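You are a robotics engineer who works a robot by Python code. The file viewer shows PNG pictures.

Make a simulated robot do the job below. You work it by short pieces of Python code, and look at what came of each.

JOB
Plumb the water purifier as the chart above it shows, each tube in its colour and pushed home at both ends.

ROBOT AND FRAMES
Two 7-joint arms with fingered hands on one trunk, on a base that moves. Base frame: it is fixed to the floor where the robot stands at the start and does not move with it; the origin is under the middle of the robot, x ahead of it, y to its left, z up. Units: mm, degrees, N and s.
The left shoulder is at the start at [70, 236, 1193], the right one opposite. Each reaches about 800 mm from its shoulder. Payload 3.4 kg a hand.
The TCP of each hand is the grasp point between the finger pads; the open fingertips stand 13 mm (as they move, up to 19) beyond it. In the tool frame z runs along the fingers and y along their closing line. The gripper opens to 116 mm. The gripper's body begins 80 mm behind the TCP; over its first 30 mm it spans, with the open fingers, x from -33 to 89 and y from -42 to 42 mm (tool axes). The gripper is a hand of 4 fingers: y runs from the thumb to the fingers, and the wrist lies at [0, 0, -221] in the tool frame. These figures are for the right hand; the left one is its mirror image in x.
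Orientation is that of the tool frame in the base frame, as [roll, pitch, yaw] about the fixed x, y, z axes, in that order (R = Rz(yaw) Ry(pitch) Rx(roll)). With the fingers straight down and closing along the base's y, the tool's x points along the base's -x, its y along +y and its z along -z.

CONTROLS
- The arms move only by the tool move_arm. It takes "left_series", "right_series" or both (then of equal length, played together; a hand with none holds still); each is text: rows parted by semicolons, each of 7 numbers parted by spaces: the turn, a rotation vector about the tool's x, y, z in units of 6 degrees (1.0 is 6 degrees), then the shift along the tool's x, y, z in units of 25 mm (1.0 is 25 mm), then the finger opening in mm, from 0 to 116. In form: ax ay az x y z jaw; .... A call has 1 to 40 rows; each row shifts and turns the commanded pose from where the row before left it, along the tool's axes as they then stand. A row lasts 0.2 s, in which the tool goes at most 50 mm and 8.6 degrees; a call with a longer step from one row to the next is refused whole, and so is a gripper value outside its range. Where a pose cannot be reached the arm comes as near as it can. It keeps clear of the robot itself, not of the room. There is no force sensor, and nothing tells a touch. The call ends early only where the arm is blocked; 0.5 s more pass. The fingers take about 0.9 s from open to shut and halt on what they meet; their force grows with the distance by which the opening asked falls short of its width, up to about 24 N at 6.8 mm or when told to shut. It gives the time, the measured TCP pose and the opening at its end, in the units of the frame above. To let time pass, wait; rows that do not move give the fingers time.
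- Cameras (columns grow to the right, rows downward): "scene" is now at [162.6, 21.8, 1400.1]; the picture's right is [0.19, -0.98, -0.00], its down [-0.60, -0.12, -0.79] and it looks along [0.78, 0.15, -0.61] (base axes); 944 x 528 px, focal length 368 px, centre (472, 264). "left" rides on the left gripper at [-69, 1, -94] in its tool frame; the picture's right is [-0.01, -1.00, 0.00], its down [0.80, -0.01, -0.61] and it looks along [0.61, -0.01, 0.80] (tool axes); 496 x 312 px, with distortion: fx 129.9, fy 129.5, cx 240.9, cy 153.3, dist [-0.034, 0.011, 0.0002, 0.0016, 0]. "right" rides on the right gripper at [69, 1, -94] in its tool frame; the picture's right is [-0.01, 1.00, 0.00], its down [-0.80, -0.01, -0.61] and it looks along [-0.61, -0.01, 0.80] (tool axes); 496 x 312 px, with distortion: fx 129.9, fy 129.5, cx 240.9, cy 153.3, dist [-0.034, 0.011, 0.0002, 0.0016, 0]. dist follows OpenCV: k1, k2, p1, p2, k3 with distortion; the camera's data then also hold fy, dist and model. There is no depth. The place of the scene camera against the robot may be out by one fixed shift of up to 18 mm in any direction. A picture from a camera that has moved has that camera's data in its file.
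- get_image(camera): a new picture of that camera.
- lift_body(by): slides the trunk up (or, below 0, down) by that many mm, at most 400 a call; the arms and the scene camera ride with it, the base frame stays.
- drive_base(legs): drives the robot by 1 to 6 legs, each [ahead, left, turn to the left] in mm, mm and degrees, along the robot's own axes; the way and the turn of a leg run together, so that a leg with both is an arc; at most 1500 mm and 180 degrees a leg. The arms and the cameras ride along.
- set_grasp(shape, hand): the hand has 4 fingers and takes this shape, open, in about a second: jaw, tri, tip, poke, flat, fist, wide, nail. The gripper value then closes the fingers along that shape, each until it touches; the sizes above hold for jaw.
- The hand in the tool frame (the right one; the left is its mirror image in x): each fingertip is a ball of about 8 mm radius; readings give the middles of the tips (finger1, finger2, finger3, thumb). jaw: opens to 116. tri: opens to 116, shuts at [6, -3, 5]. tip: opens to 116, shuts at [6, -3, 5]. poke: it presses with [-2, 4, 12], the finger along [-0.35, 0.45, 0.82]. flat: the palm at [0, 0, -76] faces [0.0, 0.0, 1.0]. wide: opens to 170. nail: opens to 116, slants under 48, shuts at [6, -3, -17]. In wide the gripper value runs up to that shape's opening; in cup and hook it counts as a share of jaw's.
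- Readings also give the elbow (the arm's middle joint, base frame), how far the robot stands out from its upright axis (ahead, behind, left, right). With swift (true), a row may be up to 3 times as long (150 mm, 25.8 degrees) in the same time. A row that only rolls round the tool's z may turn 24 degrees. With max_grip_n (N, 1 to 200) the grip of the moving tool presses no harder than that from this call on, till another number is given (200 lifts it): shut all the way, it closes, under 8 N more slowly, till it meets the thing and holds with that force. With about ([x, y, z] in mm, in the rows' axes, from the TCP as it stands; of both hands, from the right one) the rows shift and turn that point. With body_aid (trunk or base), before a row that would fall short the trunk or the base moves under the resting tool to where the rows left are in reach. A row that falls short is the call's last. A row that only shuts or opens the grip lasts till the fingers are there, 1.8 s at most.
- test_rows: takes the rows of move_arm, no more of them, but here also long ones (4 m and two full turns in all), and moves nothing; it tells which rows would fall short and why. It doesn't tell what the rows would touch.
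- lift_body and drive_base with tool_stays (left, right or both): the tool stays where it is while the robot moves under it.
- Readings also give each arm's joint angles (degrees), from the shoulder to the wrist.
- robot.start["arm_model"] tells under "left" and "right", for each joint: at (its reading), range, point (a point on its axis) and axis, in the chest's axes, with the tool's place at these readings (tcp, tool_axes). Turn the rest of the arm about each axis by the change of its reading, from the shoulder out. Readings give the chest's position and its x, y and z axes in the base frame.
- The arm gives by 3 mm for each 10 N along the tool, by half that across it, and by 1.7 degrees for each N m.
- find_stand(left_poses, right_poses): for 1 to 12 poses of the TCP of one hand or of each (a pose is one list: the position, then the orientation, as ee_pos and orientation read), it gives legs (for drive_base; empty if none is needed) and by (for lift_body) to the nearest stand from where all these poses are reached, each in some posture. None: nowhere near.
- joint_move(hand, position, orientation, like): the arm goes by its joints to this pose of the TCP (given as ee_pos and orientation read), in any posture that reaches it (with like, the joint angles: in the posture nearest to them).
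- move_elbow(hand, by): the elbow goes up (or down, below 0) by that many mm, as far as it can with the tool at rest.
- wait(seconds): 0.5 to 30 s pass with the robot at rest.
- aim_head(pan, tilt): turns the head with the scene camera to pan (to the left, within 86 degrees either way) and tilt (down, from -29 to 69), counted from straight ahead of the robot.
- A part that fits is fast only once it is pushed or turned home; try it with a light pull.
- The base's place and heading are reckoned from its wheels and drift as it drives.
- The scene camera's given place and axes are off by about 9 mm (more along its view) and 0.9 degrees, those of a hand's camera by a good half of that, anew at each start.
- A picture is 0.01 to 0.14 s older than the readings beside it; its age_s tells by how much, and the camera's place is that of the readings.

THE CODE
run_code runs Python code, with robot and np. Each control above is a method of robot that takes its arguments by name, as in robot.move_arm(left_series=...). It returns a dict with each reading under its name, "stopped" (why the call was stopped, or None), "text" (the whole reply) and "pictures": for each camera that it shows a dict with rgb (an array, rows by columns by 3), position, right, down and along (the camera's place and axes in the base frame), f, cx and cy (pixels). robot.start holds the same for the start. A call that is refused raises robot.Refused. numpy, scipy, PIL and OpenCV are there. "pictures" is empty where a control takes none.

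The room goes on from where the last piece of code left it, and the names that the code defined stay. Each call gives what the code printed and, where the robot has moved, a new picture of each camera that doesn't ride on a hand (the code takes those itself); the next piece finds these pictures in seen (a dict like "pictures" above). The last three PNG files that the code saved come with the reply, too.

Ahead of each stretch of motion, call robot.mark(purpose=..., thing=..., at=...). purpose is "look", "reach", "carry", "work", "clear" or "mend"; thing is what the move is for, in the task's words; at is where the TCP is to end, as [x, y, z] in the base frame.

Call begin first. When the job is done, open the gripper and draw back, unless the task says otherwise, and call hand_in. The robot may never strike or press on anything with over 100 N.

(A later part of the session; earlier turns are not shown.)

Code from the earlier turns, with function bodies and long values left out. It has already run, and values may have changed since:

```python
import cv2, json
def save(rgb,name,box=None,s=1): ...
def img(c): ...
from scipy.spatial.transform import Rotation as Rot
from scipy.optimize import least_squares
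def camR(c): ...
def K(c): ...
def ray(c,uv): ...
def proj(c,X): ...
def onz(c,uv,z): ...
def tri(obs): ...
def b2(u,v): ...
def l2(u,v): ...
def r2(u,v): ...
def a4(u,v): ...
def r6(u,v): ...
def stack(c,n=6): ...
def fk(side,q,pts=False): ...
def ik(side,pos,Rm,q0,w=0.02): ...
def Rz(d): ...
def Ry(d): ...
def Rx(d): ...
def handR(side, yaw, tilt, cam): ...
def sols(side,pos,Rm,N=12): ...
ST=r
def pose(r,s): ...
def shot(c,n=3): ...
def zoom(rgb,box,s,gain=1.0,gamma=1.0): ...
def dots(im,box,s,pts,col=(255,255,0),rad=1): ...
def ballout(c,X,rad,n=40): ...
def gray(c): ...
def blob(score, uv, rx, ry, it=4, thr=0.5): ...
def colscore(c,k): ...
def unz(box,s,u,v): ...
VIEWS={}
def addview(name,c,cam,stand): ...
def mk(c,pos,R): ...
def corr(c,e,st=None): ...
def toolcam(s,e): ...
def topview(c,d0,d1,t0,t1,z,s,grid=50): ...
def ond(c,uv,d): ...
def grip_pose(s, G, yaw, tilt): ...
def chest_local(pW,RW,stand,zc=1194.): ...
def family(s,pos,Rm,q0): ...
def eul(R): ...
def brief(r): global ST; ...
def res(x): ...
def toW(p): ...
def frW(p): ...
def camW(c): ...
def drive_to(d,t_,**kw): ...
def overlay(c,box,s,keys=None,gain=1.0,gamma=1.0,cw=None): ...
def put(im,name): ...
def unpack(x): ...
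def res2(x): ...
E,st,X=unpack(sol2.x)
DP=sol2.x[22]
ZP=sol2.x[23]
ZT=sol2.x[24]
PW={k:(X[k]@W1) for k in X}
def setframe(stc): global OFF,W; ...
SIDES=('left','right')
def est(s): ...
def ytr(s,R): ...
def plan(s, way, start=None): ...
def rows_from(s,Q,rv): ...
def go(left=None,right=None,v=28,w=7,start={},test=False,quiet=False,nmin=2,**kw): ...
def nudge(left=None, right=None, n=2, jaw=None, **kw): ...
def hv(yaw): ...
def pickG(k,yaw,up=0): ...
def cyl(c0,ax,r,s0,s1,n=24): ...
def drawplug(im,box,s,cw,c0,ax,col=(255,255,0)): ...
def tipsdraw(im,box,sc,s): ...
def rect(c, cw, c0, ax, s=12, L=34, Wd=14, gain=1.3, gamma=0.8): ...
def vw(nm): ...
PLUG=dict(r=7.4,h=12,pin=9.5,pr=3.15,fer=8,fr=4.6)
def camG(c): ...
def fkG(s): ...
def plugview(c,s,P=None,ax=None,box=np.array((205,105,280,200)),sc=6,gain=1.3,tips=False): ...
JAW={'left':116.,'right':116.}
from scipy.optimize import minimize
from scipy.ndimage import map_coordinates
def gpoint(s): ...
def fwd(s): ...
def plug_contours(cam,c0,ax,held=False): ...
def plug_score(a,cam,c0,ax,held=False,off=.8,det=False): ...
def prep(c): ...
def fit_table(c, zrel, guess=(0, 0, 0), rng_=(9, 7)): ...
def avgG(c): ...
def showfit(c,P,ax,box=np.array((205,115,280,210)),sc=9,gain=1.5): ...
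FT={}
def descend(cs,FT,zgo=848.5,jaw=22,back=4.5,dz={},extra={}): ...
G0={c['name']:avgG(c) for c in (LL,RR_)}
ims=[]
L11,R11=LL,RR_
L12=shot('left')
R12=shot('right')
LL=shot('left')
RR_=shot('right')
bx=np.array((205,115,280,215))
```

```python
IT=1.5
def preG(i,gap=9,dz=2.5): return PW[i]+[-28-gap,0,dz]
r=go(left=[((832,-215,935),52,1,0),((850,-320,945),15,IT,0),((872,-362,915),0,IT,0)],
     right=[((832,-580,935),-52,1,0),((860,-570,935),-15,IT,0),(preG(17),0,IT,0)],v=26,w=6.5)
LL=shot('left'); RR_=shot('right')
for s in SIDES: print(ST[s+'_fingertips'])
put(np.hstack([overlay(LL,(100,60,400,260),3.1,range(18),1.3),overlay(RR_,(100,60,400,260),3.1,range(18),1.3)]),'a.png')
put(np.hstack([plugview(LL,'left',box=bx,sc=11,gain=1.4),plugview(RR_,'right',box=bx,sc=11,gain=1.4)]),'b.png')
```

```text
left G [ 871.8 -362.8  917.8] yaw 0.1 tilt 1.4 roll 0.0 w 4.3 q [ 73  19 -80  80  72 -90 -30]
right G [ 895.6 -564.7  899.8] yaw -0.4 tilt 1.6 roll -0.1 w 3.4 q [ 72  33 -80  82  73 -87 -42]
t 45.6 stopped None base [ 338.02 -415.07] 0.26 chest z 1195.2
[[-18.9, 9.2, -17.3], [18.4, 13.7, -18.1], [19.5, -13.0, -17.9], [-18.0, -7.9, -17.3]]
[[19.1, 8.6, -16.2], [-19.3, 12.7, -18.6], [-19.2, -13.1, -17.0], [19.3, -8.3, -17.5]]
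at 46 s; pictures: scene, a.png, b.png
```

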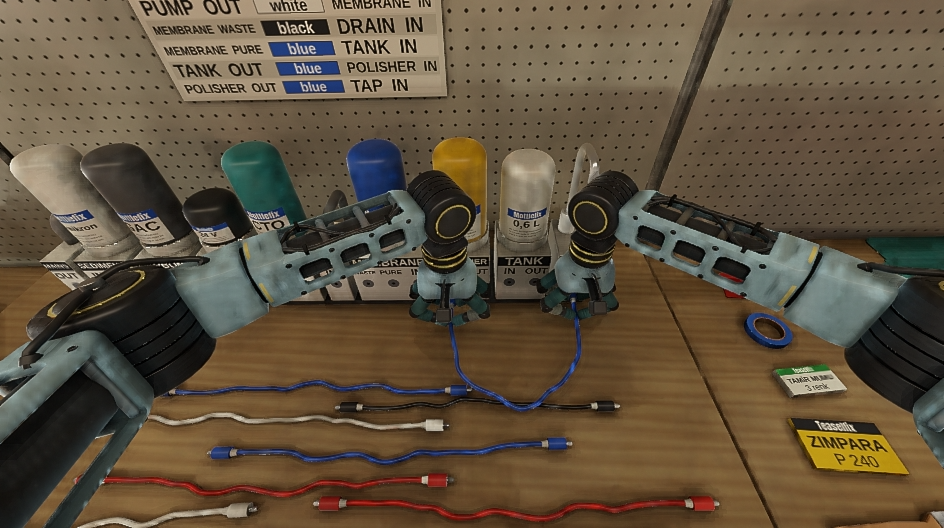

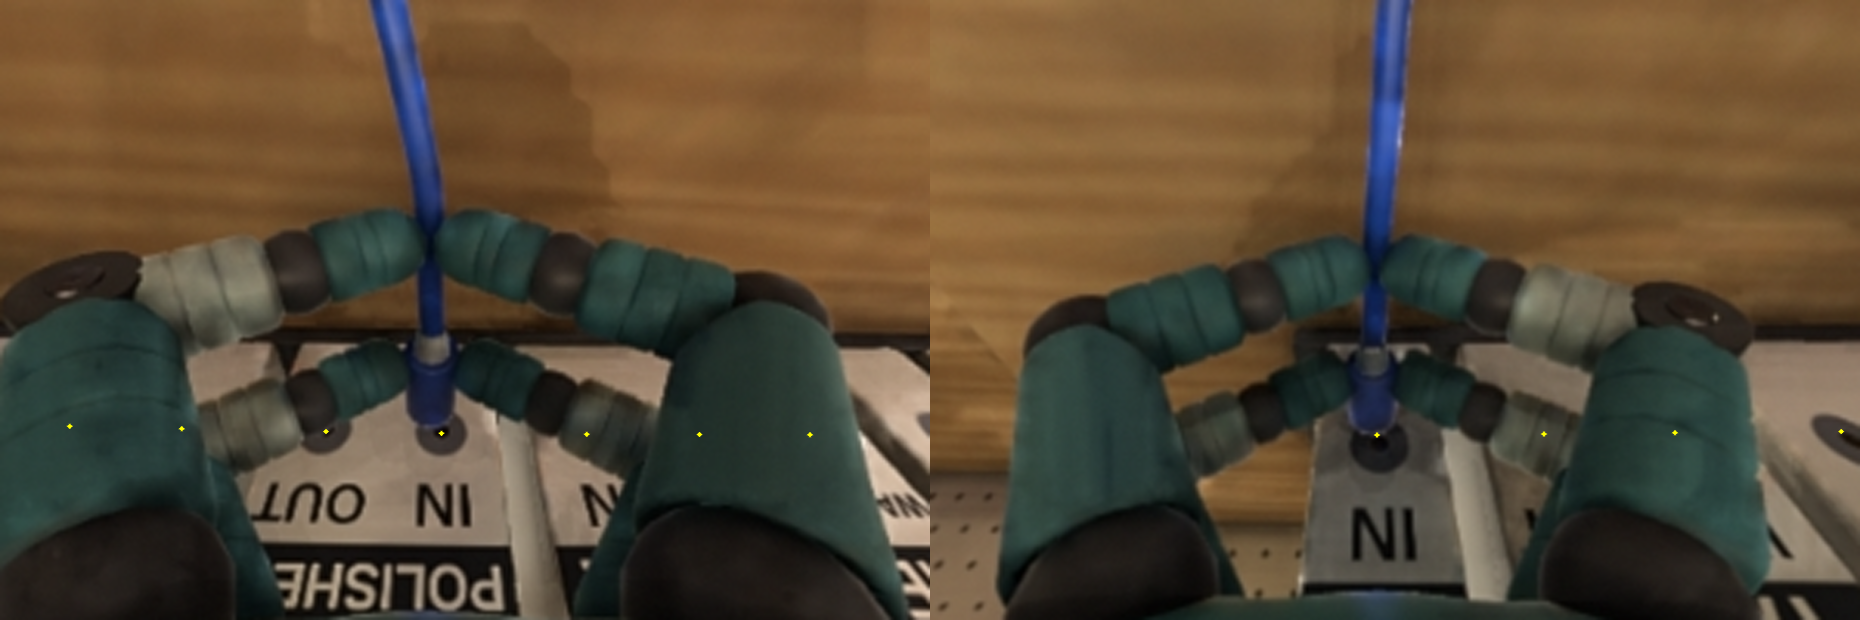

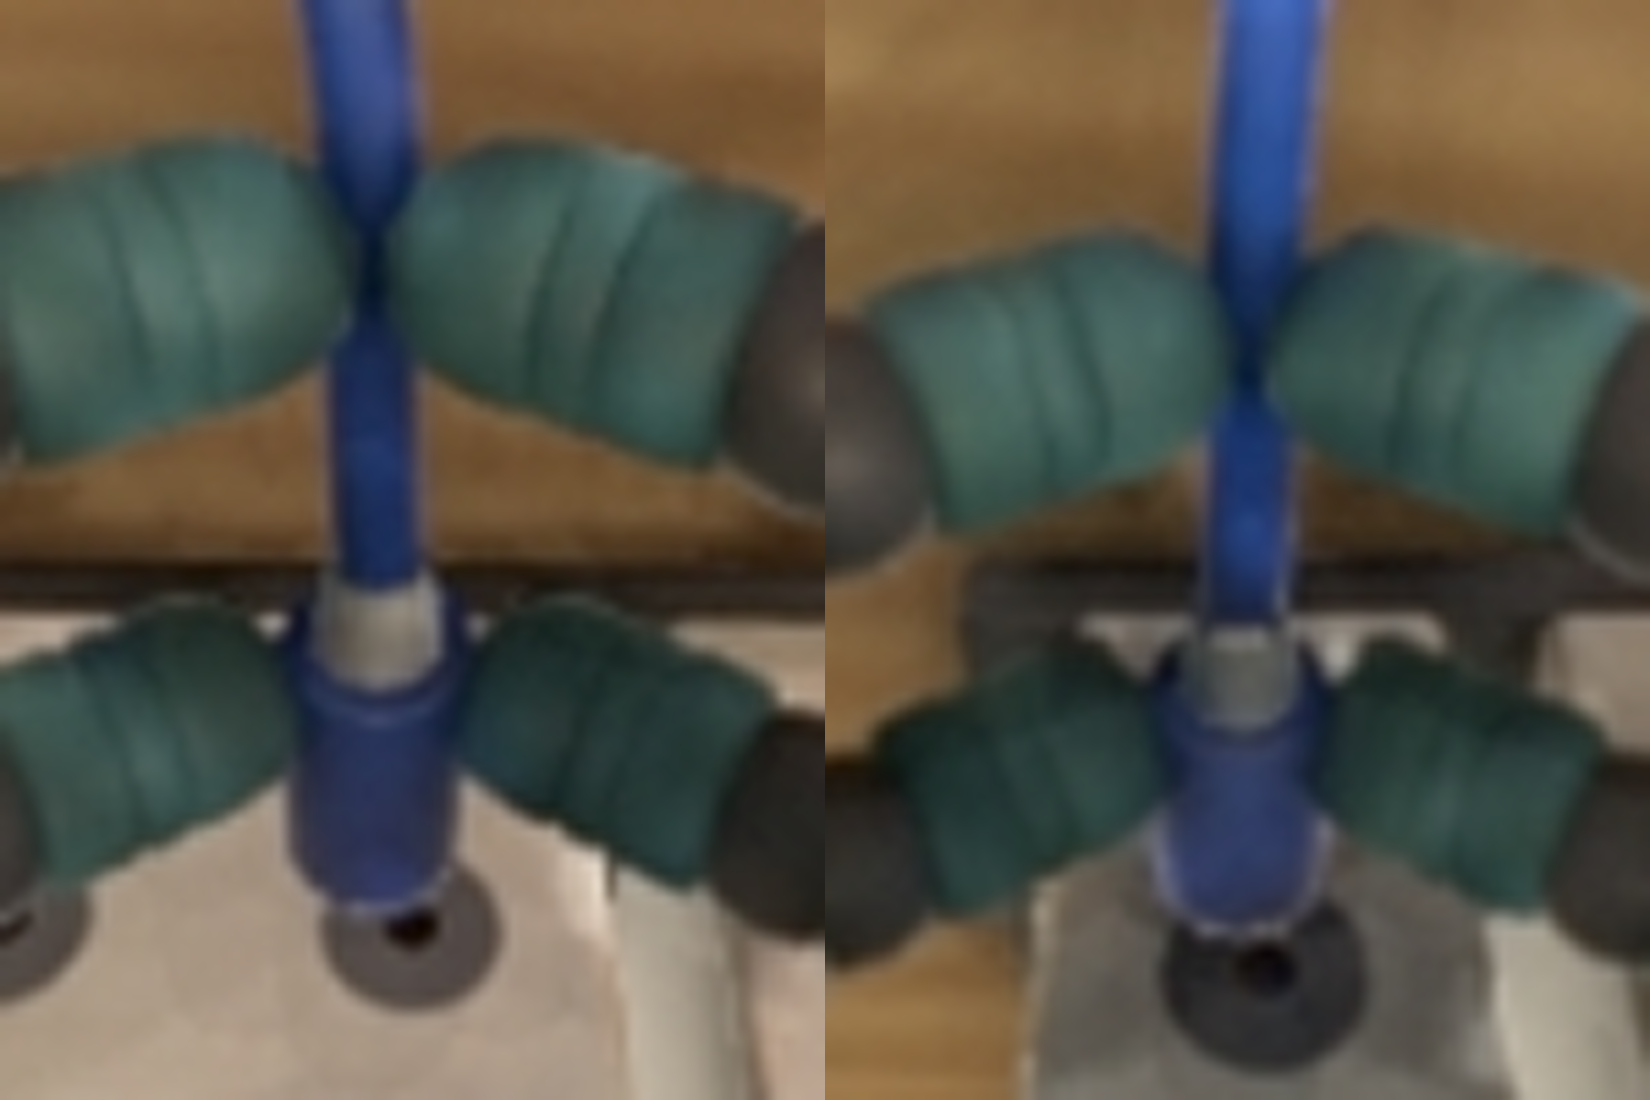

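```python
L13,R13=LL,RR_
def faceview(c,cw,t0,t1,z0,z1,s,d=None,gain=1.3,ticks=True):
    T,Z=np.meshgrid(np.arange(t1,t0,-1/s),np.arange(z1,z0,-1/s))
    uv=proj(cw,np.stack([np.full(T.size,DP if d is None else d),T.ravel(),Z.ravel()],1)).astype(np.float32)
    im=cv2.remap(c['rgb'],uv[:,0].reshape(T.shape),uv[:,1].reshape(T.shape),cv2.INTER_CUBIC)
    return (np.clip(im/255*gain,0,1)**.8*255).astype(np.uint8)
def ruler(im,s,z1):
    for z in range(-60,70,10):
        y=int((z1-z)*s); cv2.line(im,(0,y),(14,y),(255,255,0)); cv2.putText(im,str(z),(16,y+4),0,.45,(255,255,0))
    return im
ims=[]
for nm,i in (('P5',13),('P2',13),('R5',16),('L5',10)):
    cw=vw(nm); tp=PW[i][1]; im=faceview(VIEWS[nm][0],cw,tp-30,tp+30,ZP-65,ZP+70,7)
    g=im.astype(float).mean(2)
    cols=np.r_[0:0]; prof=np.median(g[:,100:320],axis=1); dpf=np.gradient(cv2.GaussianBlur(prof[:,None],(1,15),0)[:,0]); zz=70-np.arange(len(prof))/7
    def pk(lo,hi,sg): m=(zz>lo)&(zz<hi); return zz[m][np.argmax(sg*dpf[m])]
    print(nm,'bottom',pk(-58,-42,-1),'band low',pk(32,46,1),'top',pk(52,66,-1))
    ims.append(ruler(im,7,70))
put(np.hstack(ims),'a.png')
```

```text
P5 bottom -46.85714285714286 band low 40.14285714285714 top 61.714285714285715
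P2 bottom -46.71428571428571 band low 40.57142857142857 top 61.42857142857143
R5 bottom -46.57142857142857 band low 41.0 top 62.57142857142857
L5 bottom -46.14285714285714 band low 40.14285714285714 top 65.85714285714286
at 46 s; pictures: a.png
```

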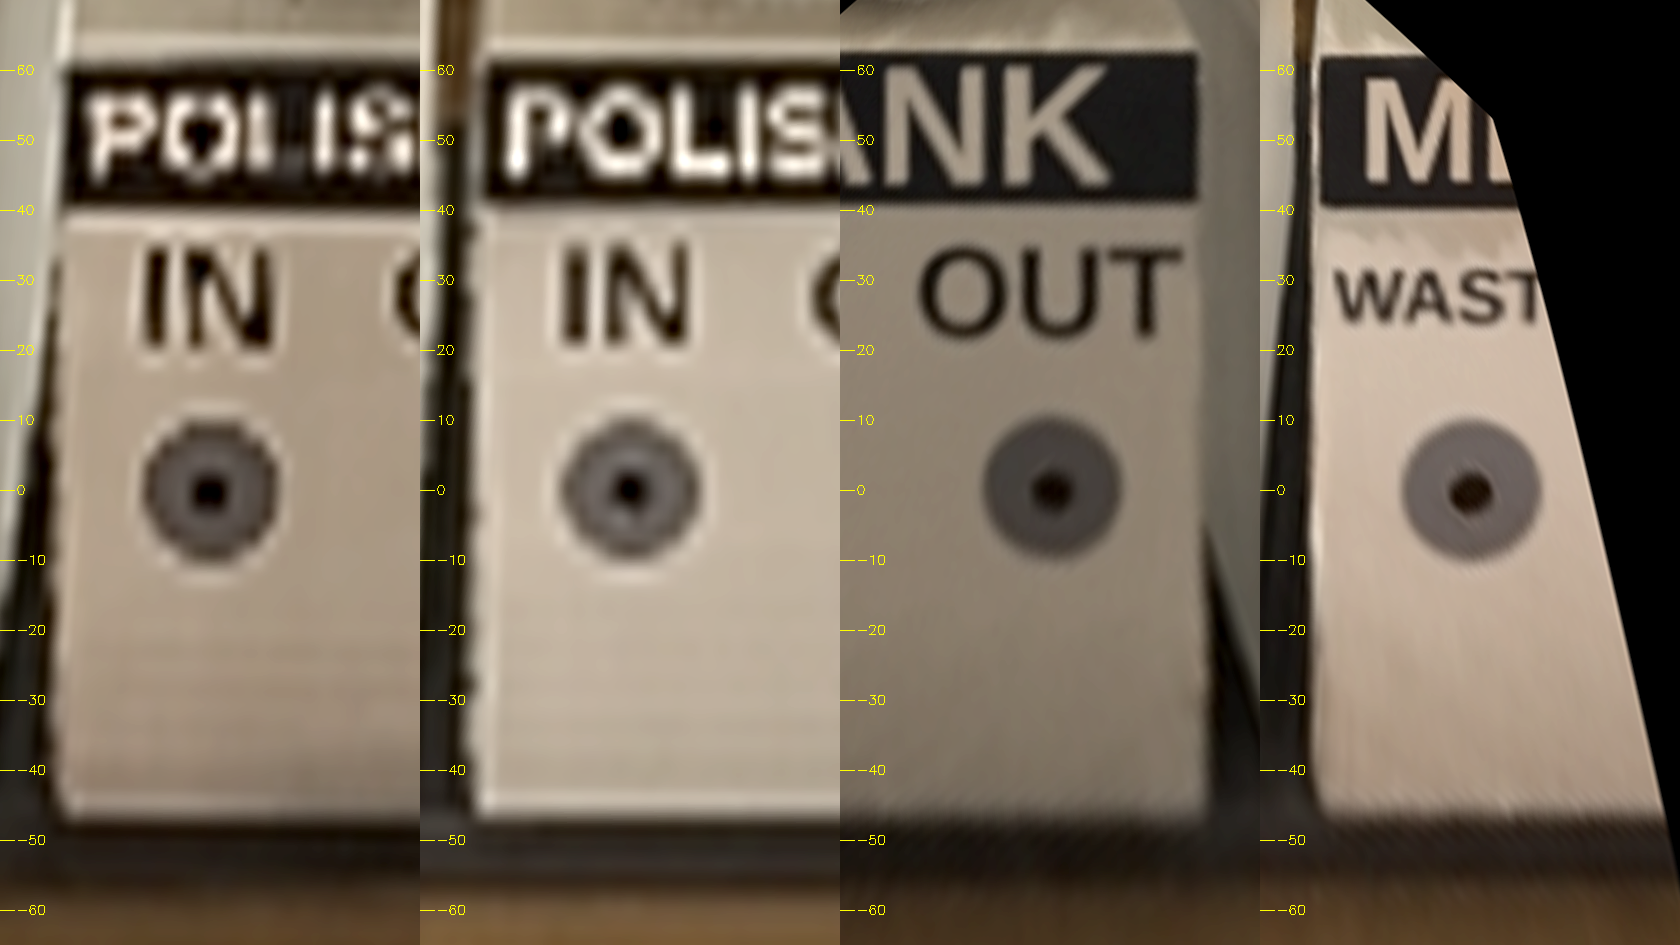

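```python
def handmask(s,closed=True):
    cam=toolcam(s,E[s]); m=np.zeros((312,496),np.uint8)
    for x in (-19,19):
        for sg in (1,-1):
            y0=(13 if x*fwd(s)[0]>0 else 9) if closed else 19
            ch=[(np.array([x,sg*y0,-17.5]),9),(np.array([x,sg*(y0+22),-29]),10),(np.array([x,sg*(y0+52),-45]),12.5),(np.array([x,sg*33,-86]),14)]
            for (a,ra),(b_,rb) in zip(ch[:-1],ch[1:]):
                for f in np.linspace(0,1,9):
                    Xc=a+(b_-a)*f; uv=ballout(cam,Xc,ra+(rb-ra)*f,20)
                    if np.abs(uv).max()<2000: cv2.fillConvexPoly(m,cv2.convexHull(uv.round().astype(np.int32)),1)
    m[250:]=1; return m
HM={s:handmask(s) for s in SIDES}
MODS=[(0,0),(1,2),(3,4),(5,6),(7,8),(9,9),(10,12),(13,14),(15,16),(17,17)]
USED=set()
def face_points(i0):
    P=[];N=[];Wt=[];Gp=[]   # point, normal from dark to light (bench axes), weight
    for a,b_ in MODS:
        tl,tr=PW[a][1]+22.5,PW[b_][1]-22.5
        if tr>PW[i0][1]+170 or tl<PW[i0][1]-170: continue
        for tt in np.arange(tr+4,tl-3,3.):
            P+=[[DP,tt,ZP-46.6],[DP,tt,ZP+40.5]]; N+=[[0,0,1],[0,0,-1]]; Wt+=[.6,.7]; Gp+=['b','t']
        for i in range(a,b_+1):
            if i in USED: continue
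            for th in np.radians(np.arange(0,360,10)):
                nr=np.array([0,np.cos(th),np.sin(th)]); P.append(PW[i]+10*nr); N.append(nr); Wt.append(1.); Gp.append('r%d'%i)
    return np.array(P),np.array(N,float),np.array(Wt),Gp
def locate(c,i0,plug=None,mask=None,G=None,wide=4.5,sig=(2.5,2.5,2.5)):
    # hand pose against the purifier from the marks on its face; gives G (bench), R and the camera
    s=c['name']; tc=toolcam(s,E[s]); R0=est(s)[1]; G0=avgG(c) if G is None else G
    m=(HM[s] if mask is None else mask).copy()
    if plug is not None:
        uv=proj(tc,cyl(plug[0],plug[1],PLUG['r']+1.2,-45,13.5)); cv2.fillConvexPoly(m,cv2.convexHull(uv.round().astype(np.int32)),1)
    def cam(x):
        R=Rot.from_rotvec(np.radians(x[3:6])).as_matrix()@R0; T=G0+x[:3]-R@gpoint(s)
        return mk(c,T+R@tc['position'],R@camR(tc)),R
    P,N,Wt,Gp=face_points(i0); g=gray(c).astype(float); x=np.zeros(6)
    for rad in (wide,2.5,1.5,1.5):
        cw=cam(x)[0]; uv=proj(cw,P); tg=proj(cw,P+.2*np.cross([1.,0,0],N))-uv; nn=np.stack([-tg[:,1],tg[:,0]],1); nn/=np.linalg.norm(nn,axis=1)[:,None]
        nn*=np.sign(np.sum(nn*(proj(cw,P+.2*N)-uv),1))[:,None]
        ok=(uv[:,0]>4)&(uv[:,0]<491)&(uv[:,1]>4)&(uv[:,1]<307)
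        for o in (-1.5,0,1.5):
            q=(uv+o*nn).round().astype(int); ok&=m[np.clip(q[:,1],0,311),np.clip(q[:,0],0,495)]==0
        o=np.arange(-rad,rad+.01,.1); Q=uv[:,None]+o[None,:,None]*nn[:,None]
        f=lambda Q:map_coordinates(g,[Q[...,1],Q[...,0]],order=3,mode='nearest')
        gr=f(Q+.7*nn[:,None])-f(Q-.7*nn[:,None]); j=gr.argmax(1); ok&=(j>0)&(j<len(o)-1)&(gr.max(1)>7)
        T=uv+o[j][:,None]*nn
        def rs(x): return np.r_[(np.sum((proj(cam(x)[0],P[ok])-T[ok])*nn[ok],1)*Wt[ok])/.45,x/np.r_[sig,.15,.2,.4]]
        so=least_squares(rs,x,loss='cauchy',f_scale=1.2); x=so.x
    cw,R=cam(x); rr=so.fun[:-6]*.45/Wt[ok]; Gp=np.array(Gp)[ok]
    info={k:(int((Gp==k).sum()),round(float(np.median(rr[Gp==k])),2)) for k in sorted(set(Gp))}
    return dict(G=G0+x[:3],R=R,cw=cw,x=x,pts=T[ok],uv=proj(cw,P[ok]),info=info,mask=m,sd=np.sqrt(np.diag(np.linalg.inv(so.jac.T@so.jac)))[:3])
def fit_held(c,along,drop0=3.,fix=True):
    # held plug: along-offset given (or free), fit drop, side, yaw, pitch
    s=c['name']; cam=toolcam(s,E[s]); a=prep(c); f=fwd(s); lf=np.cross([0,0,-1.],f)
    def mkp(x):
        ax=f+np.radians(x[2])*lf+np.radians(x[3])*np.array([0,0,-1.]); ax/=np.linalg.norm(ax)
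        return gpoint(s)+x[1]*lf+[0,0,x[0]]+along*ax,ax
    cost=lambda x:-plug_score(a,cam,*mkp(x),held=True)+.02*x[3]**2
    best=min([minimize(cost,x0,method='Nelder-Mead',options=dict(initial_simplex=np.array(x0)+np.vstack([np.zeros(4),np.diag([.7,.5,2,2])]),xatol=.03,fatol=.02)) for x0 in ([drop0-1,0,0,0],[drop0+1,0,0,0])],key=lambda m:m.fun)
    return best.x,mkp(best.x)
ims=[];ims2=[]
for c,i,al in ((LL,13,7.5),(RR_,17,5.8)):
    s=c['name']; xh,pl=fit_held(c,al); lo=locate(c,i,pl); print(s,'held',xh,'loc',lo['x'],lo['sd'],lo['info'])
    tip=lo['G']+lo['R']@(pl[0]+21.5*pl[1]-gpoint(s)); print(' tip-port',tip-PW[i],'axis',lo['R']@pl[1])
    box=np.array((100,120,400,260)); im=zoom(c['rgb'],box,6,1.3,.8); dots(im,box,6,lo['uv'],(255,255,0),2)
    mm=cv2.resize(lo['mask'][120:260,100:400],None,fx=6,fy=6,interpolation=0); im[cv2.Canny(mm*255,10,10)>0]=(255,0,0); ims.append(im)
    ims2.append(showfit(c,*pl,box=np.array((210,150,275,215)),sc=12))
put(np.vstack(ims),'a.png'); put(np.hstack(ims2),'b.png')
```

```text
left held [ 1.72  0.02 -0.54 -0.73] loc [-0.26  0.3   0.57 -0.02  0.04  0.03] [0.53 0.34 0.25] {np.str_('b'): (17, 0.01), np.str_('r13'): (20, -0.1), np.str_('r14'): (15, 0.0), np.str_('t'): (30, -0.1)}
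 tip-port [-30.91  -3.97  16.97] axis [ 1.   -0.01  0.01]
right held [ 1.16  0.09 -0.39  1.2 ] loc [ 0.08 -0.33 -0.43 -0.18  0.06 -0.08] [0.59 0.17 0.24] {np.str_('b'): (15, 0.0), np.str_('r13'): (36, 0.0), np.str_('r14'): (4, -0.25), np.str_('r17'): (23, -0.1), np.str_('t'): (13, -0.19)}
 tip-port [-7.7  -2.42  1.12] axis [ 1.   -0.01  0.05]
at 46 s; pictures: a.png, b.png
```

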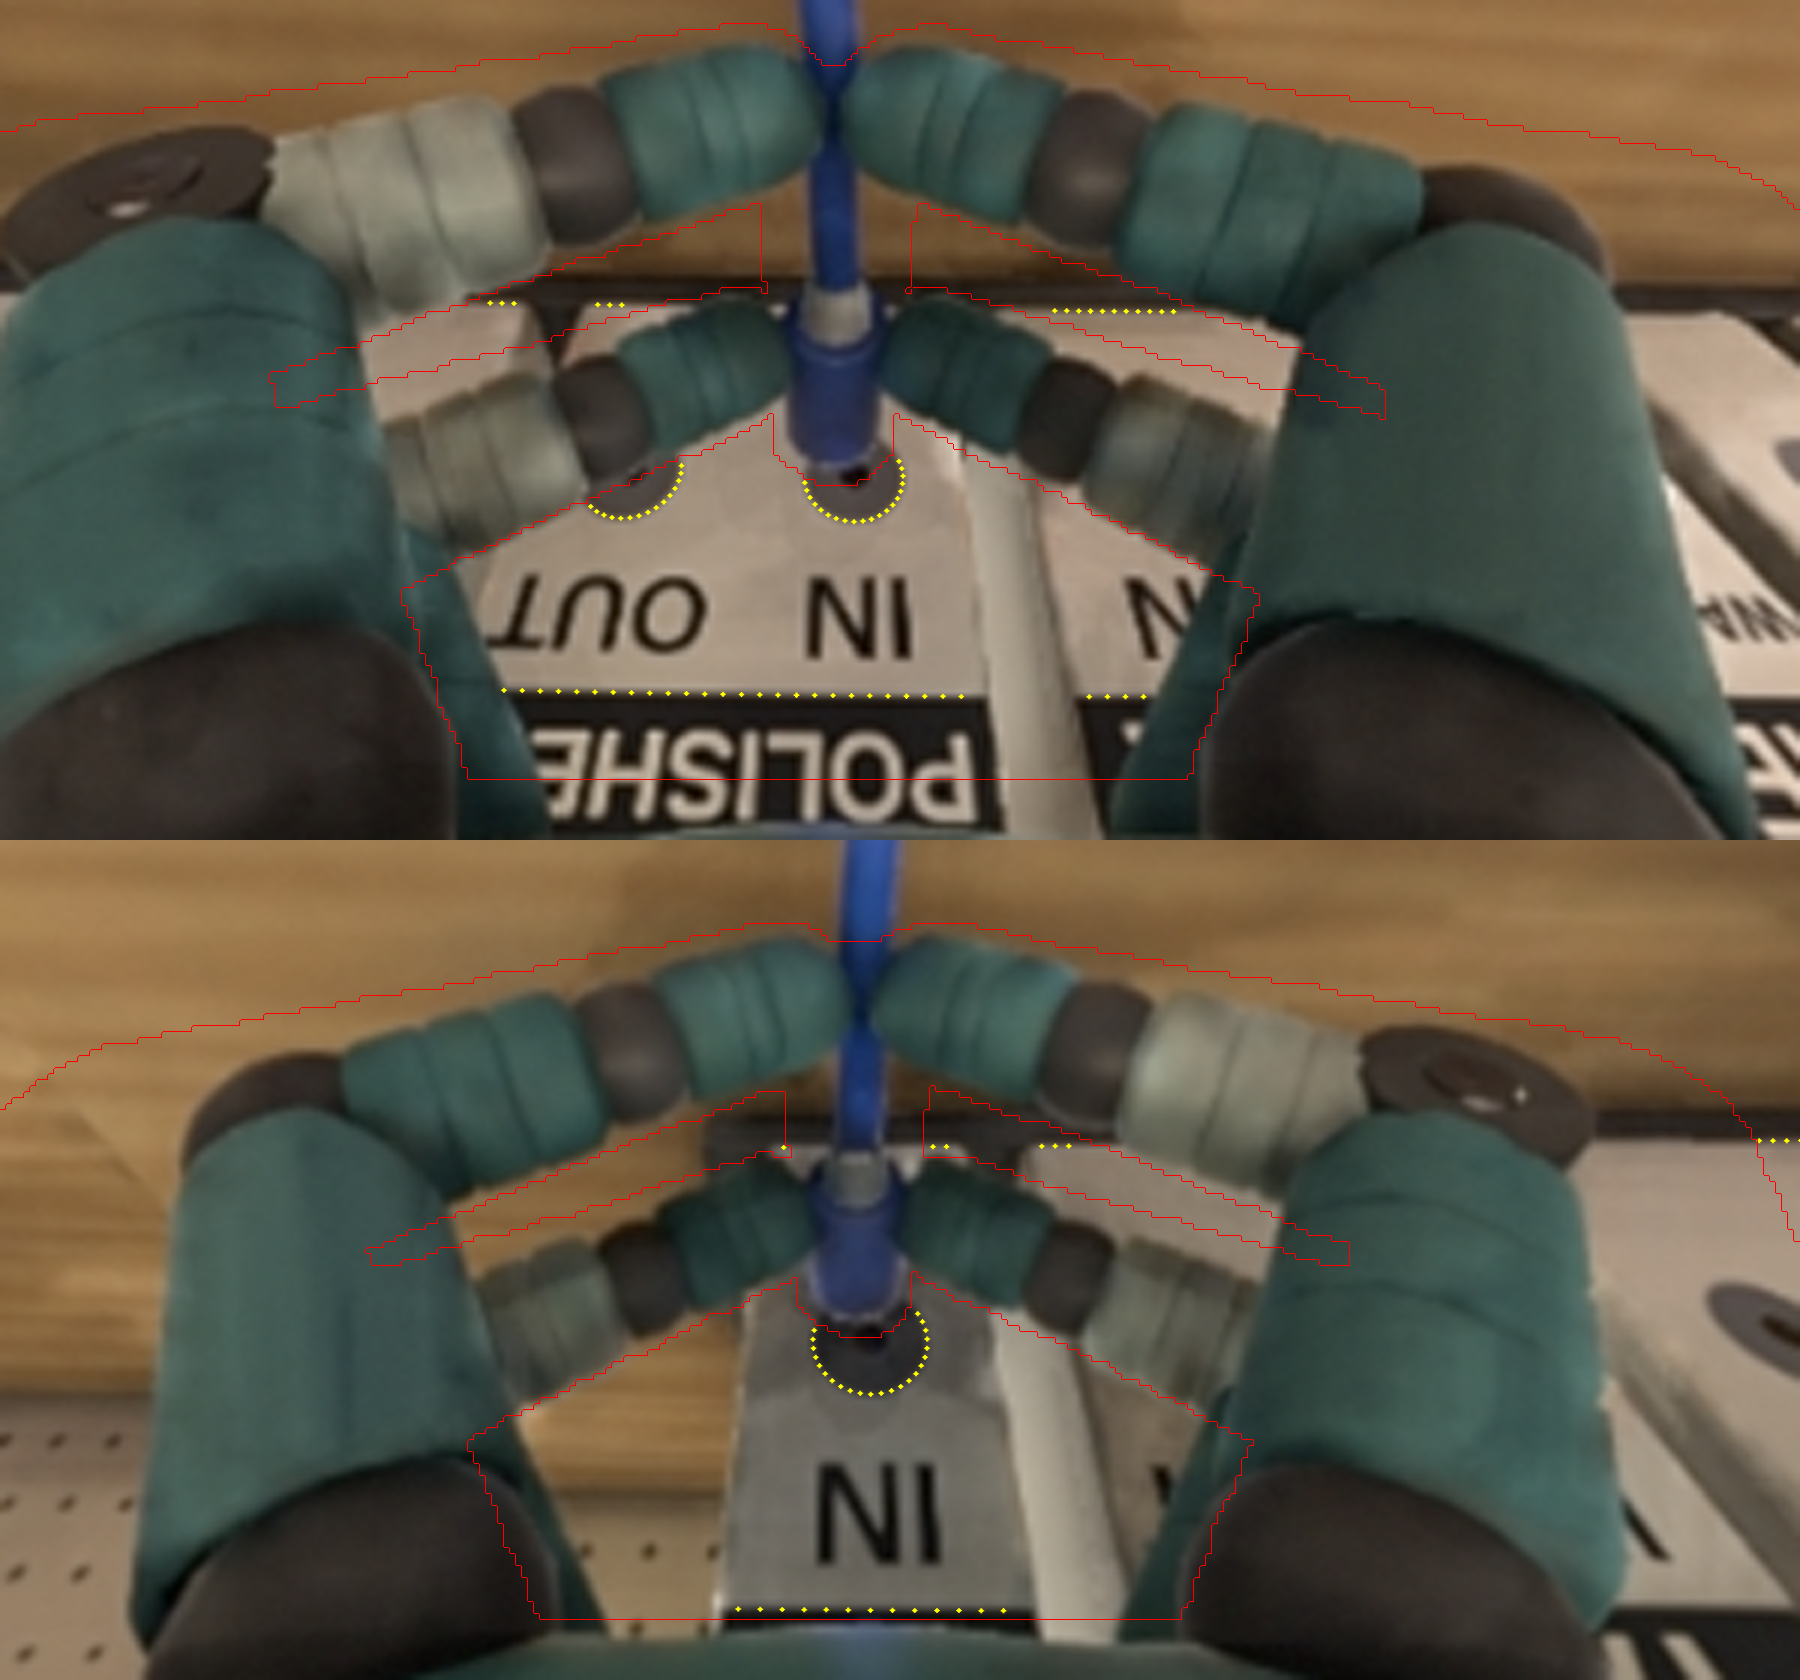

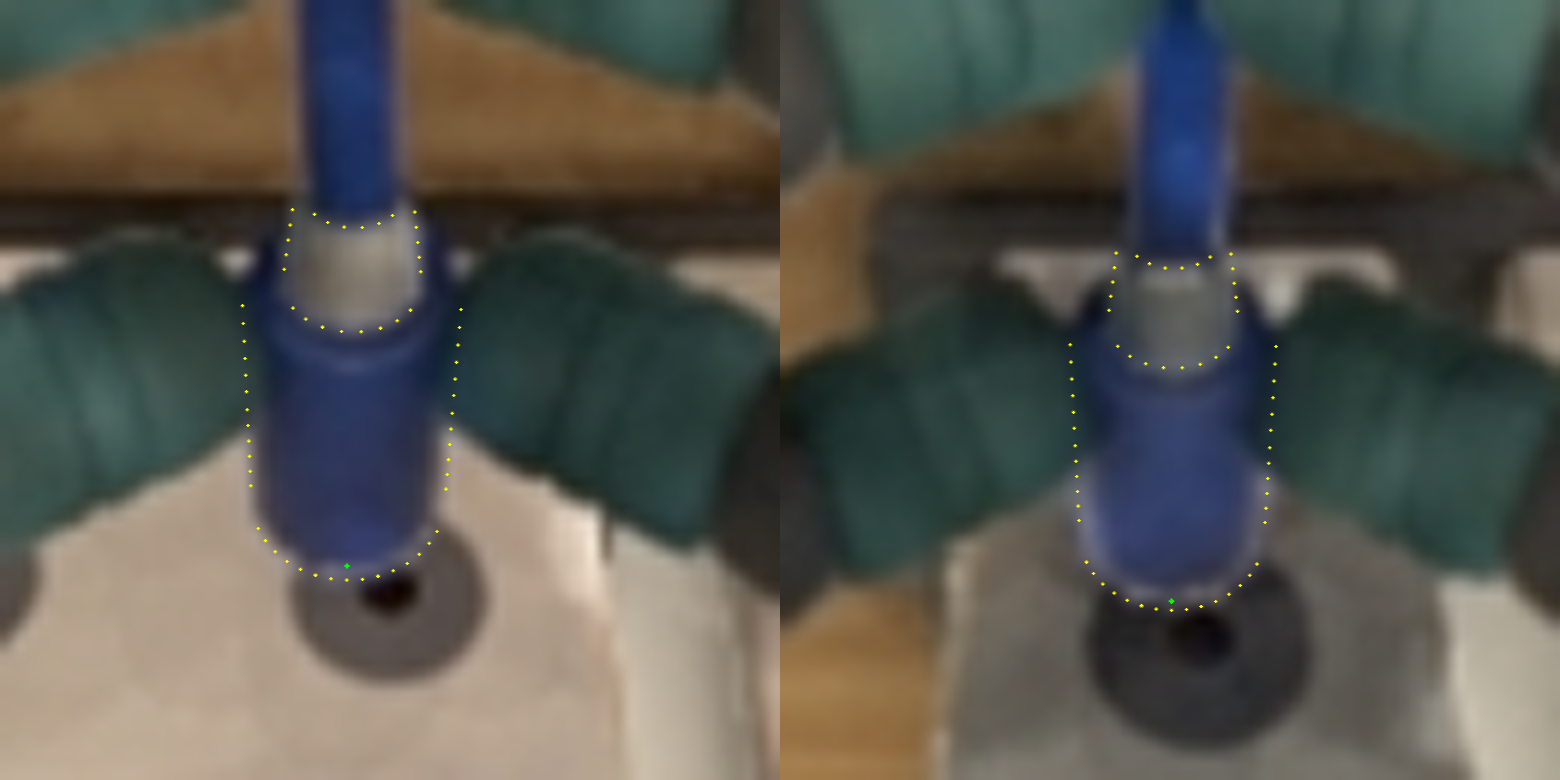

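```python
def steps(s,ds,jaws=None,**kw):
    R=est(s)[1]; rows=[]
    for k,d in enumerate(ds):
        if jaws is not None: JAW[s]=jaws[k]
        rows.append('0 0 0 %.4f %.4f %.4f %.1f'%(*(R.T@np.asarray(d,float)/25),JAW[s]))
    r=robot.move_arm(**{s+'_series':';'.join(rows)},**kw); brief(r); return r
def check(s,i,al,c=None):
    c=c or shot(s); xh,pl=fit_held(c,al); lo=locate(c,i,pl)
    tip=lo['G']+lo['R']@(pl[0]+21.5*pl[1]-gpoint(s))
    print(s,'held(drop,side,yaw,pitch)',xh,'G-port',lo['G']-PW[i],'tip-port',tip-PW[i],'loc',lo['x'][:3],'sd',lo['sd'],{str(k):v for k,v in lo['info'].items()})
    box=np.array((200,140,285,240)); im=showfit(c,*pl,box=box,sc=7); dots(im,box,7,lo['uv'],(255,0,0),1)
    return dict(c=c,xh=xh,pl=pl,lo=lo,e=tip-PW[i],im=im)
def handmask(s,closed=True):
    cam=toolcam(s,E[s]); m=np.zeros((312,496),np.uint8)
    for x in (-19,19):
        for sg in (1,-1):
            y0=(13 if x*fwd(s)[0]>0 else 9) if closed else 19
            ch=[(np.array([x,sg*y0,-17.5]),8.8),(np.array([x,sg*(y0+20),-29]),9.3),(np.array([x,sg*(y0+41),-43]),11.5),(np.array([x,sg*27,-80]),12)]
            for (a,ra),(b_,rb) in zip(ch[:-1],ch[1:]):
                for f in np.linspace(0,1,9):
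                    Xc=a+(b_-a)*f; uv=ballout(cam,Xc,ra+(rb-ra)*f,20)
                    if np.abs(uv).max()<2000: cv2.fillConvexPoly(m,cv2.convexHull(uv.round().astype(np.int32)),1)
    m[256:]=1; return m
HM={s:handmask(s) for s in SIDES}
robot.mark(purpose="work",thing="blue tube into TAP IN",at=frW(PW[17]-[37,0,14]).tolist())
r=steps('right',[(2,2.4,-.7),(3,0,0),(3,0,0),(3,0,0)])
k1=check('right',17,5.8); print(ST['right_fingertips'])
im=zoom(k1['c']['rgb'],(80,100,420,300),3.5,1.3,.8); mm=cv2.resize(HM['right'][100:300,80:420],None,fx=3.5,fy=3.5,interpolation=0); im[cv2.Canny(mm*255,10,10)>0]=(255,0,0)
put(np.hstack([k1['im'],im]),'a.png')
```

```text
left G [ 871.2 -362.9  918.1] yaw 0.0 tilt 1.5 roll 0.0 w 4.3 q [ 73  18 -80  80  72 -90 -30]
right G [ 905.7 -561.7  900.8] yaw -0.4 tilt 1.7 roll -0.1 w 3.5 q [ 72  31 -80  78  73 -87 -43]
t 47.0 stopped None base [ 337.93 -415.04] 0.26 chest z 1195.3
right held(drop,side,yaw,pitch) [ 1.94  0.7  -4.25  4.49] G-port [-25.61   0.37   2.09] tip-port [ 1.52 -1.09  2.75] loc [-0.15 -0.72  0.05] sd [0.46 0.24 0.19] {'b': (25, 0.1), 'r13': (35, 0.0), 'r14': (36, 0.0), 'r17': (14, -0.45), 't': (32, -0.21)}
[[19.1, 8.6, -16.2], [-19.6, 11.5, -17.7], [-19.2, -13.1, -17.0], [19.3, -8.3, -17.5]]
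at 47 s; pictures: scene, a.png
```

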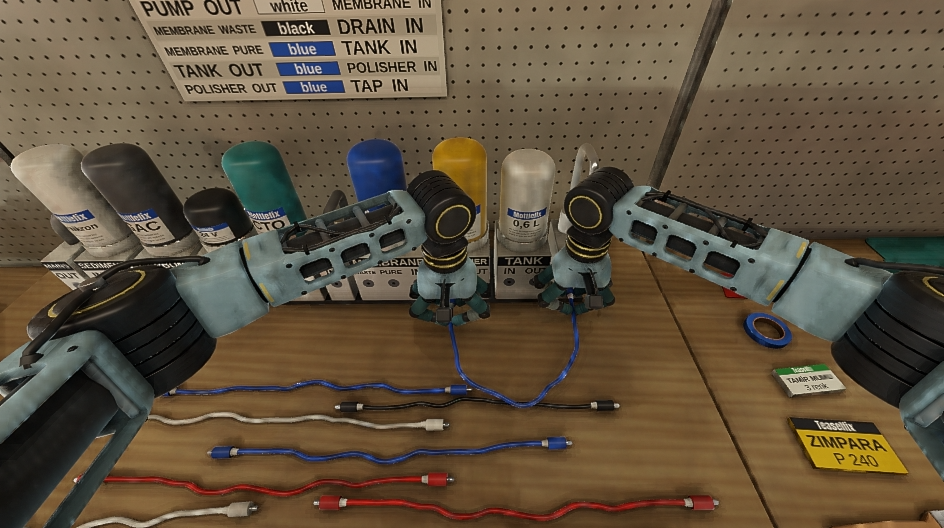

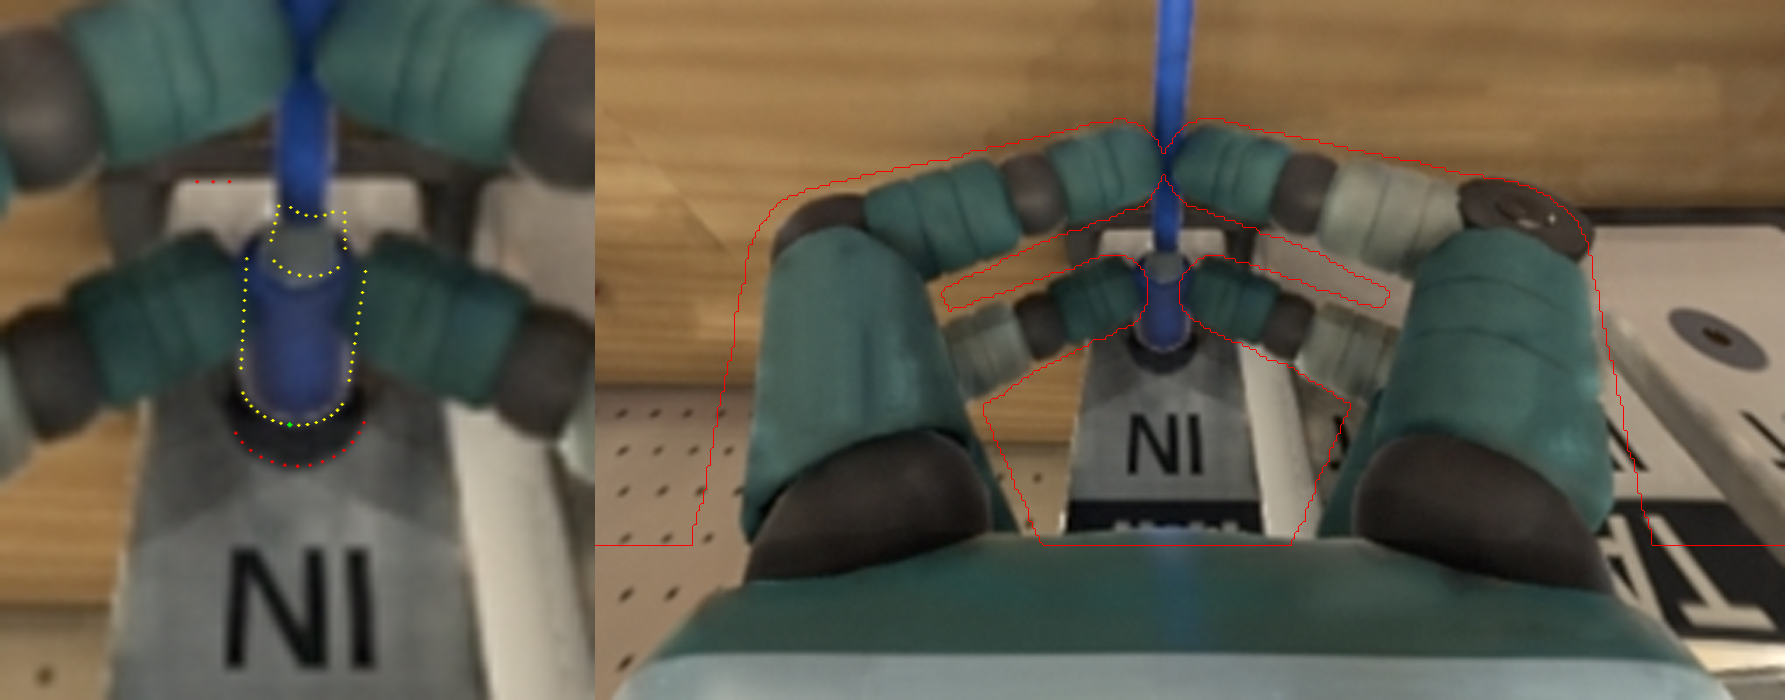

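```python
def cmp(cs,box=np.array((215,150,275,220)),sc=10,gain=2.0,grid=True):
    ims=[]
    for c in cs:
        im=zoom(c['rgb'],box,sc,gain,.75)
        for v in range(box[1],box[3],5): y=int((v-box[1]+.5)*sc); cv2.line(im,(0,y),(10,y),(255,255,0)); cv2.line(im,(im.shape[1]//2-90,y),(im.shape[1]//2-85,y),(255,255,0)); cv2.putText(im,str(v),(12,y+4),0,.35,(255,255,0))
        ims.append(im)
    return np.hstack(ims)
put(cmp([R12,R13,k1['c']]),'a.png')
```

```text
at 47 s; pictures: a.png
```

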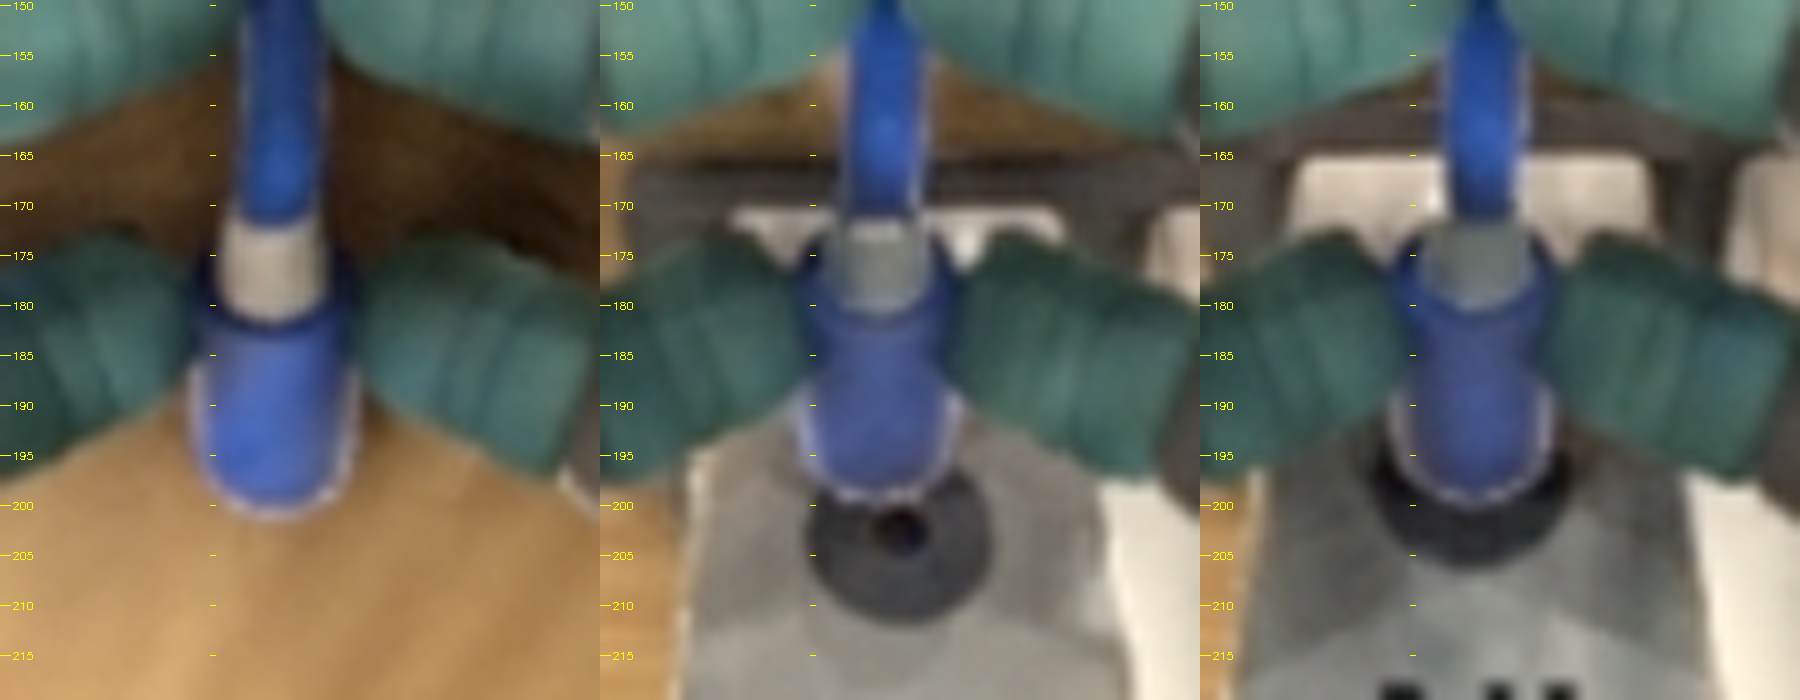

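```python
cl=shot('left',5); xh,pl=fit_held(cl,7.5); lol=locate(cl,13,pl); print(lol['x'],lol['info'])
uv=proj(lol['cw'],PW[17]); print(uv)
box=np.array((int(uv[0])-45,int(uv[1])-50,int(uv[0])+45,int(uv[1])+25)); im=zoom(cl['rgb'],box,12,1.8,.7)
th=np.radians(np.arange(0,360,15)); dots(im,box,12,proj(lol['cw'],PW[17]+10*np.stack([0*th,np.cos(th),np.sin(th)],1)),(255,0,0),1)
im2=im.copy(); drawplug(im2,box,12,lol['cw'],PW[17]+[-19.8,0,0],np.array([1.,0,0]))
put(im,'a.png'); put(im2,'b.png')
```

```text
[-0.41  0.25  0.72  0.01  0.04  0.08] {np.str_('b'): (18, 0.0), np.str_('r13'): (19, -0.1), np.str_('r14'): (15, -0.02), np.str_('t'): (28, -0.1)}
[ 77.57 196.05]
at 47 s; pictures: a.png, b.png
```

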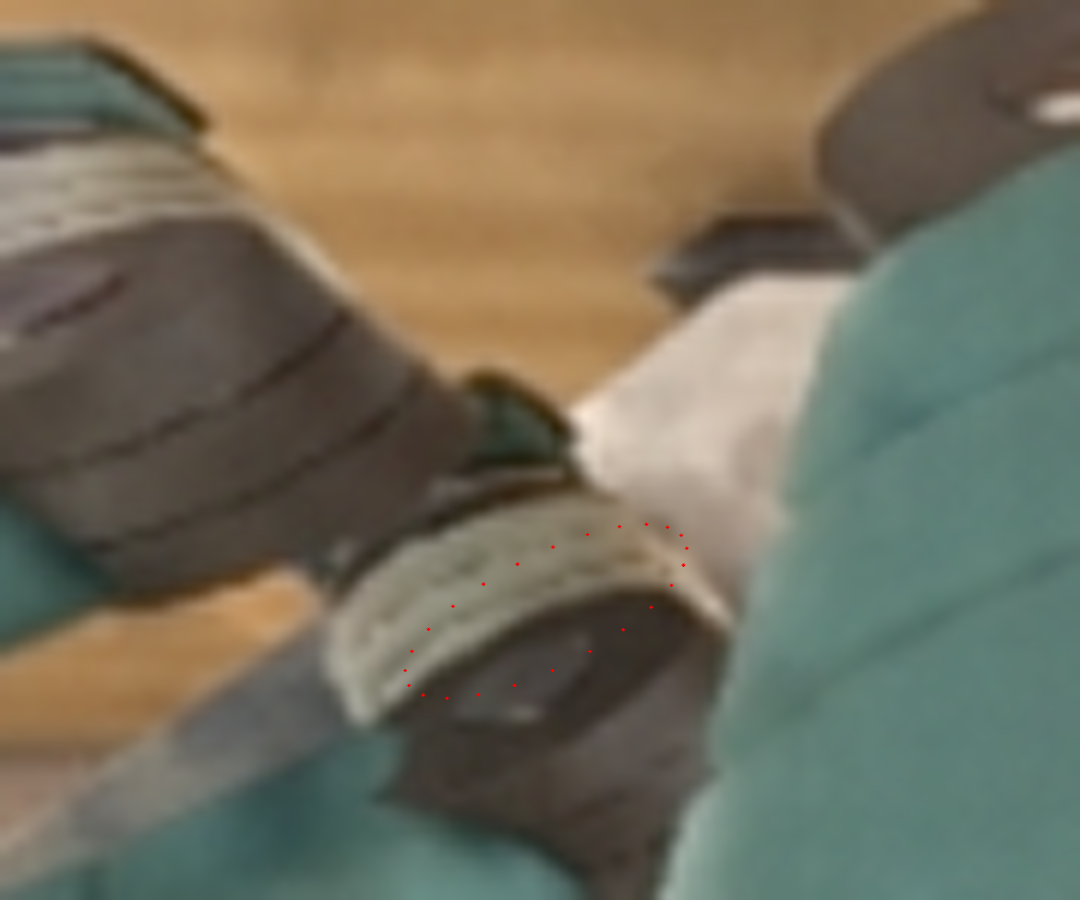

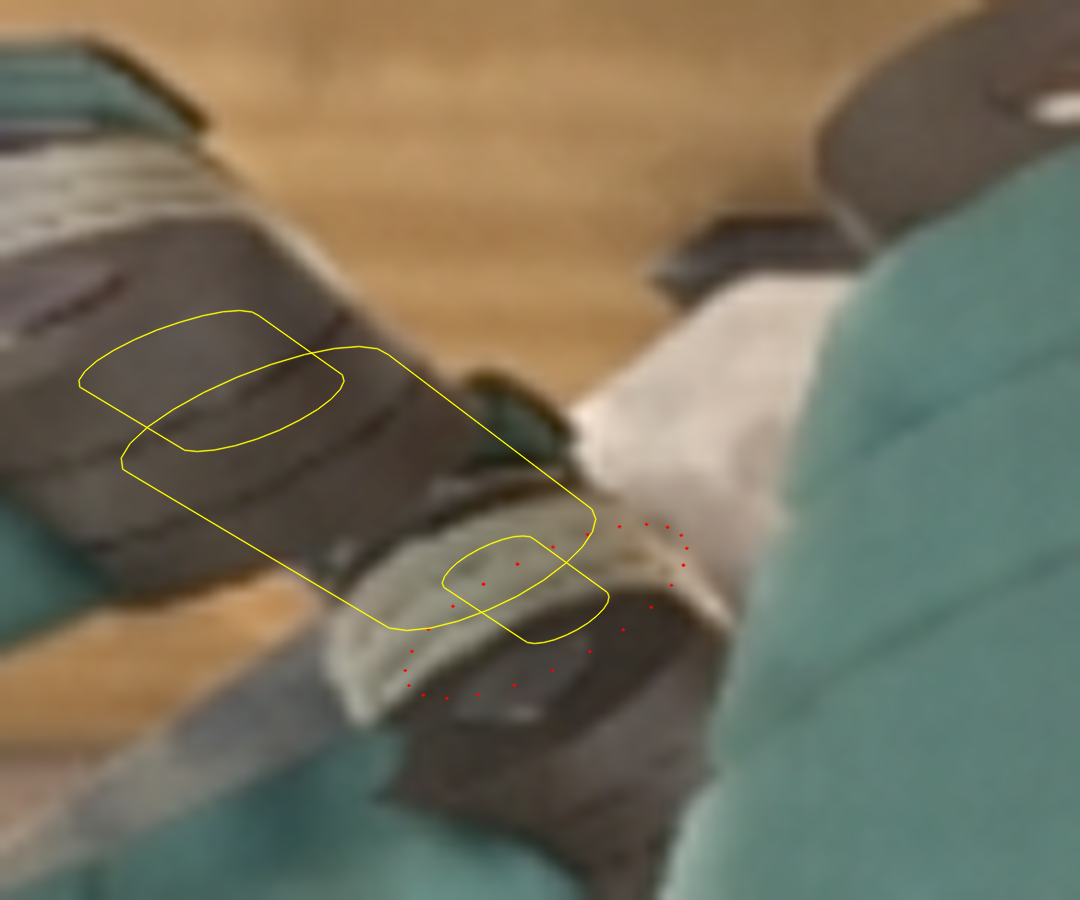

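```python
r=steps('right',[(1,-.2,-1.0),(2,0,0),(2,0,0)])
k2=check('right',17,6.5); print(ST['right_fingertips'])
put(cmp([R13,k1['c'],k2['c']]),'a.png')
```

```text
left G [ 869.6 -362.1  919. ] yaw 0.0 tilt 1.5 roll 0.0 w 4.3 q [ 73  18 -80  79  72 -90 -31]
right G [ 908.7 -560.6  899.1] yaw -0.3 tilt 1.9 roll -0.2 w 3.5 q [ 72  30 -80  77  73 -87 -44]
t 47.9 stopped None base [ 337.93 -415.04] 0.26 chest z 1196.3
right held(drop,side,yaw,pitch) [ 2.47  0.46 -3.23  6.14] G-port [-22.94   0.08   0.59] tip-port [ 4.83 -1.16  1.85] loc [-0.57 -0.94 -0.47] sd [0.44 0.24 0.18] {'b': (27, 0.09), 'r13': (36, 0.0), 'r14': (36, 0.09), 'r17': (15, -0.39), 't': (30, -0.31)}
[[19.1, 8.6, -16.2], [-19.6, 11.5, -17.7], [-19.2, -13.1, -17.0], [19.3, -8.3, -17.5]]
at 48 s; pictures: scene, a.png
```

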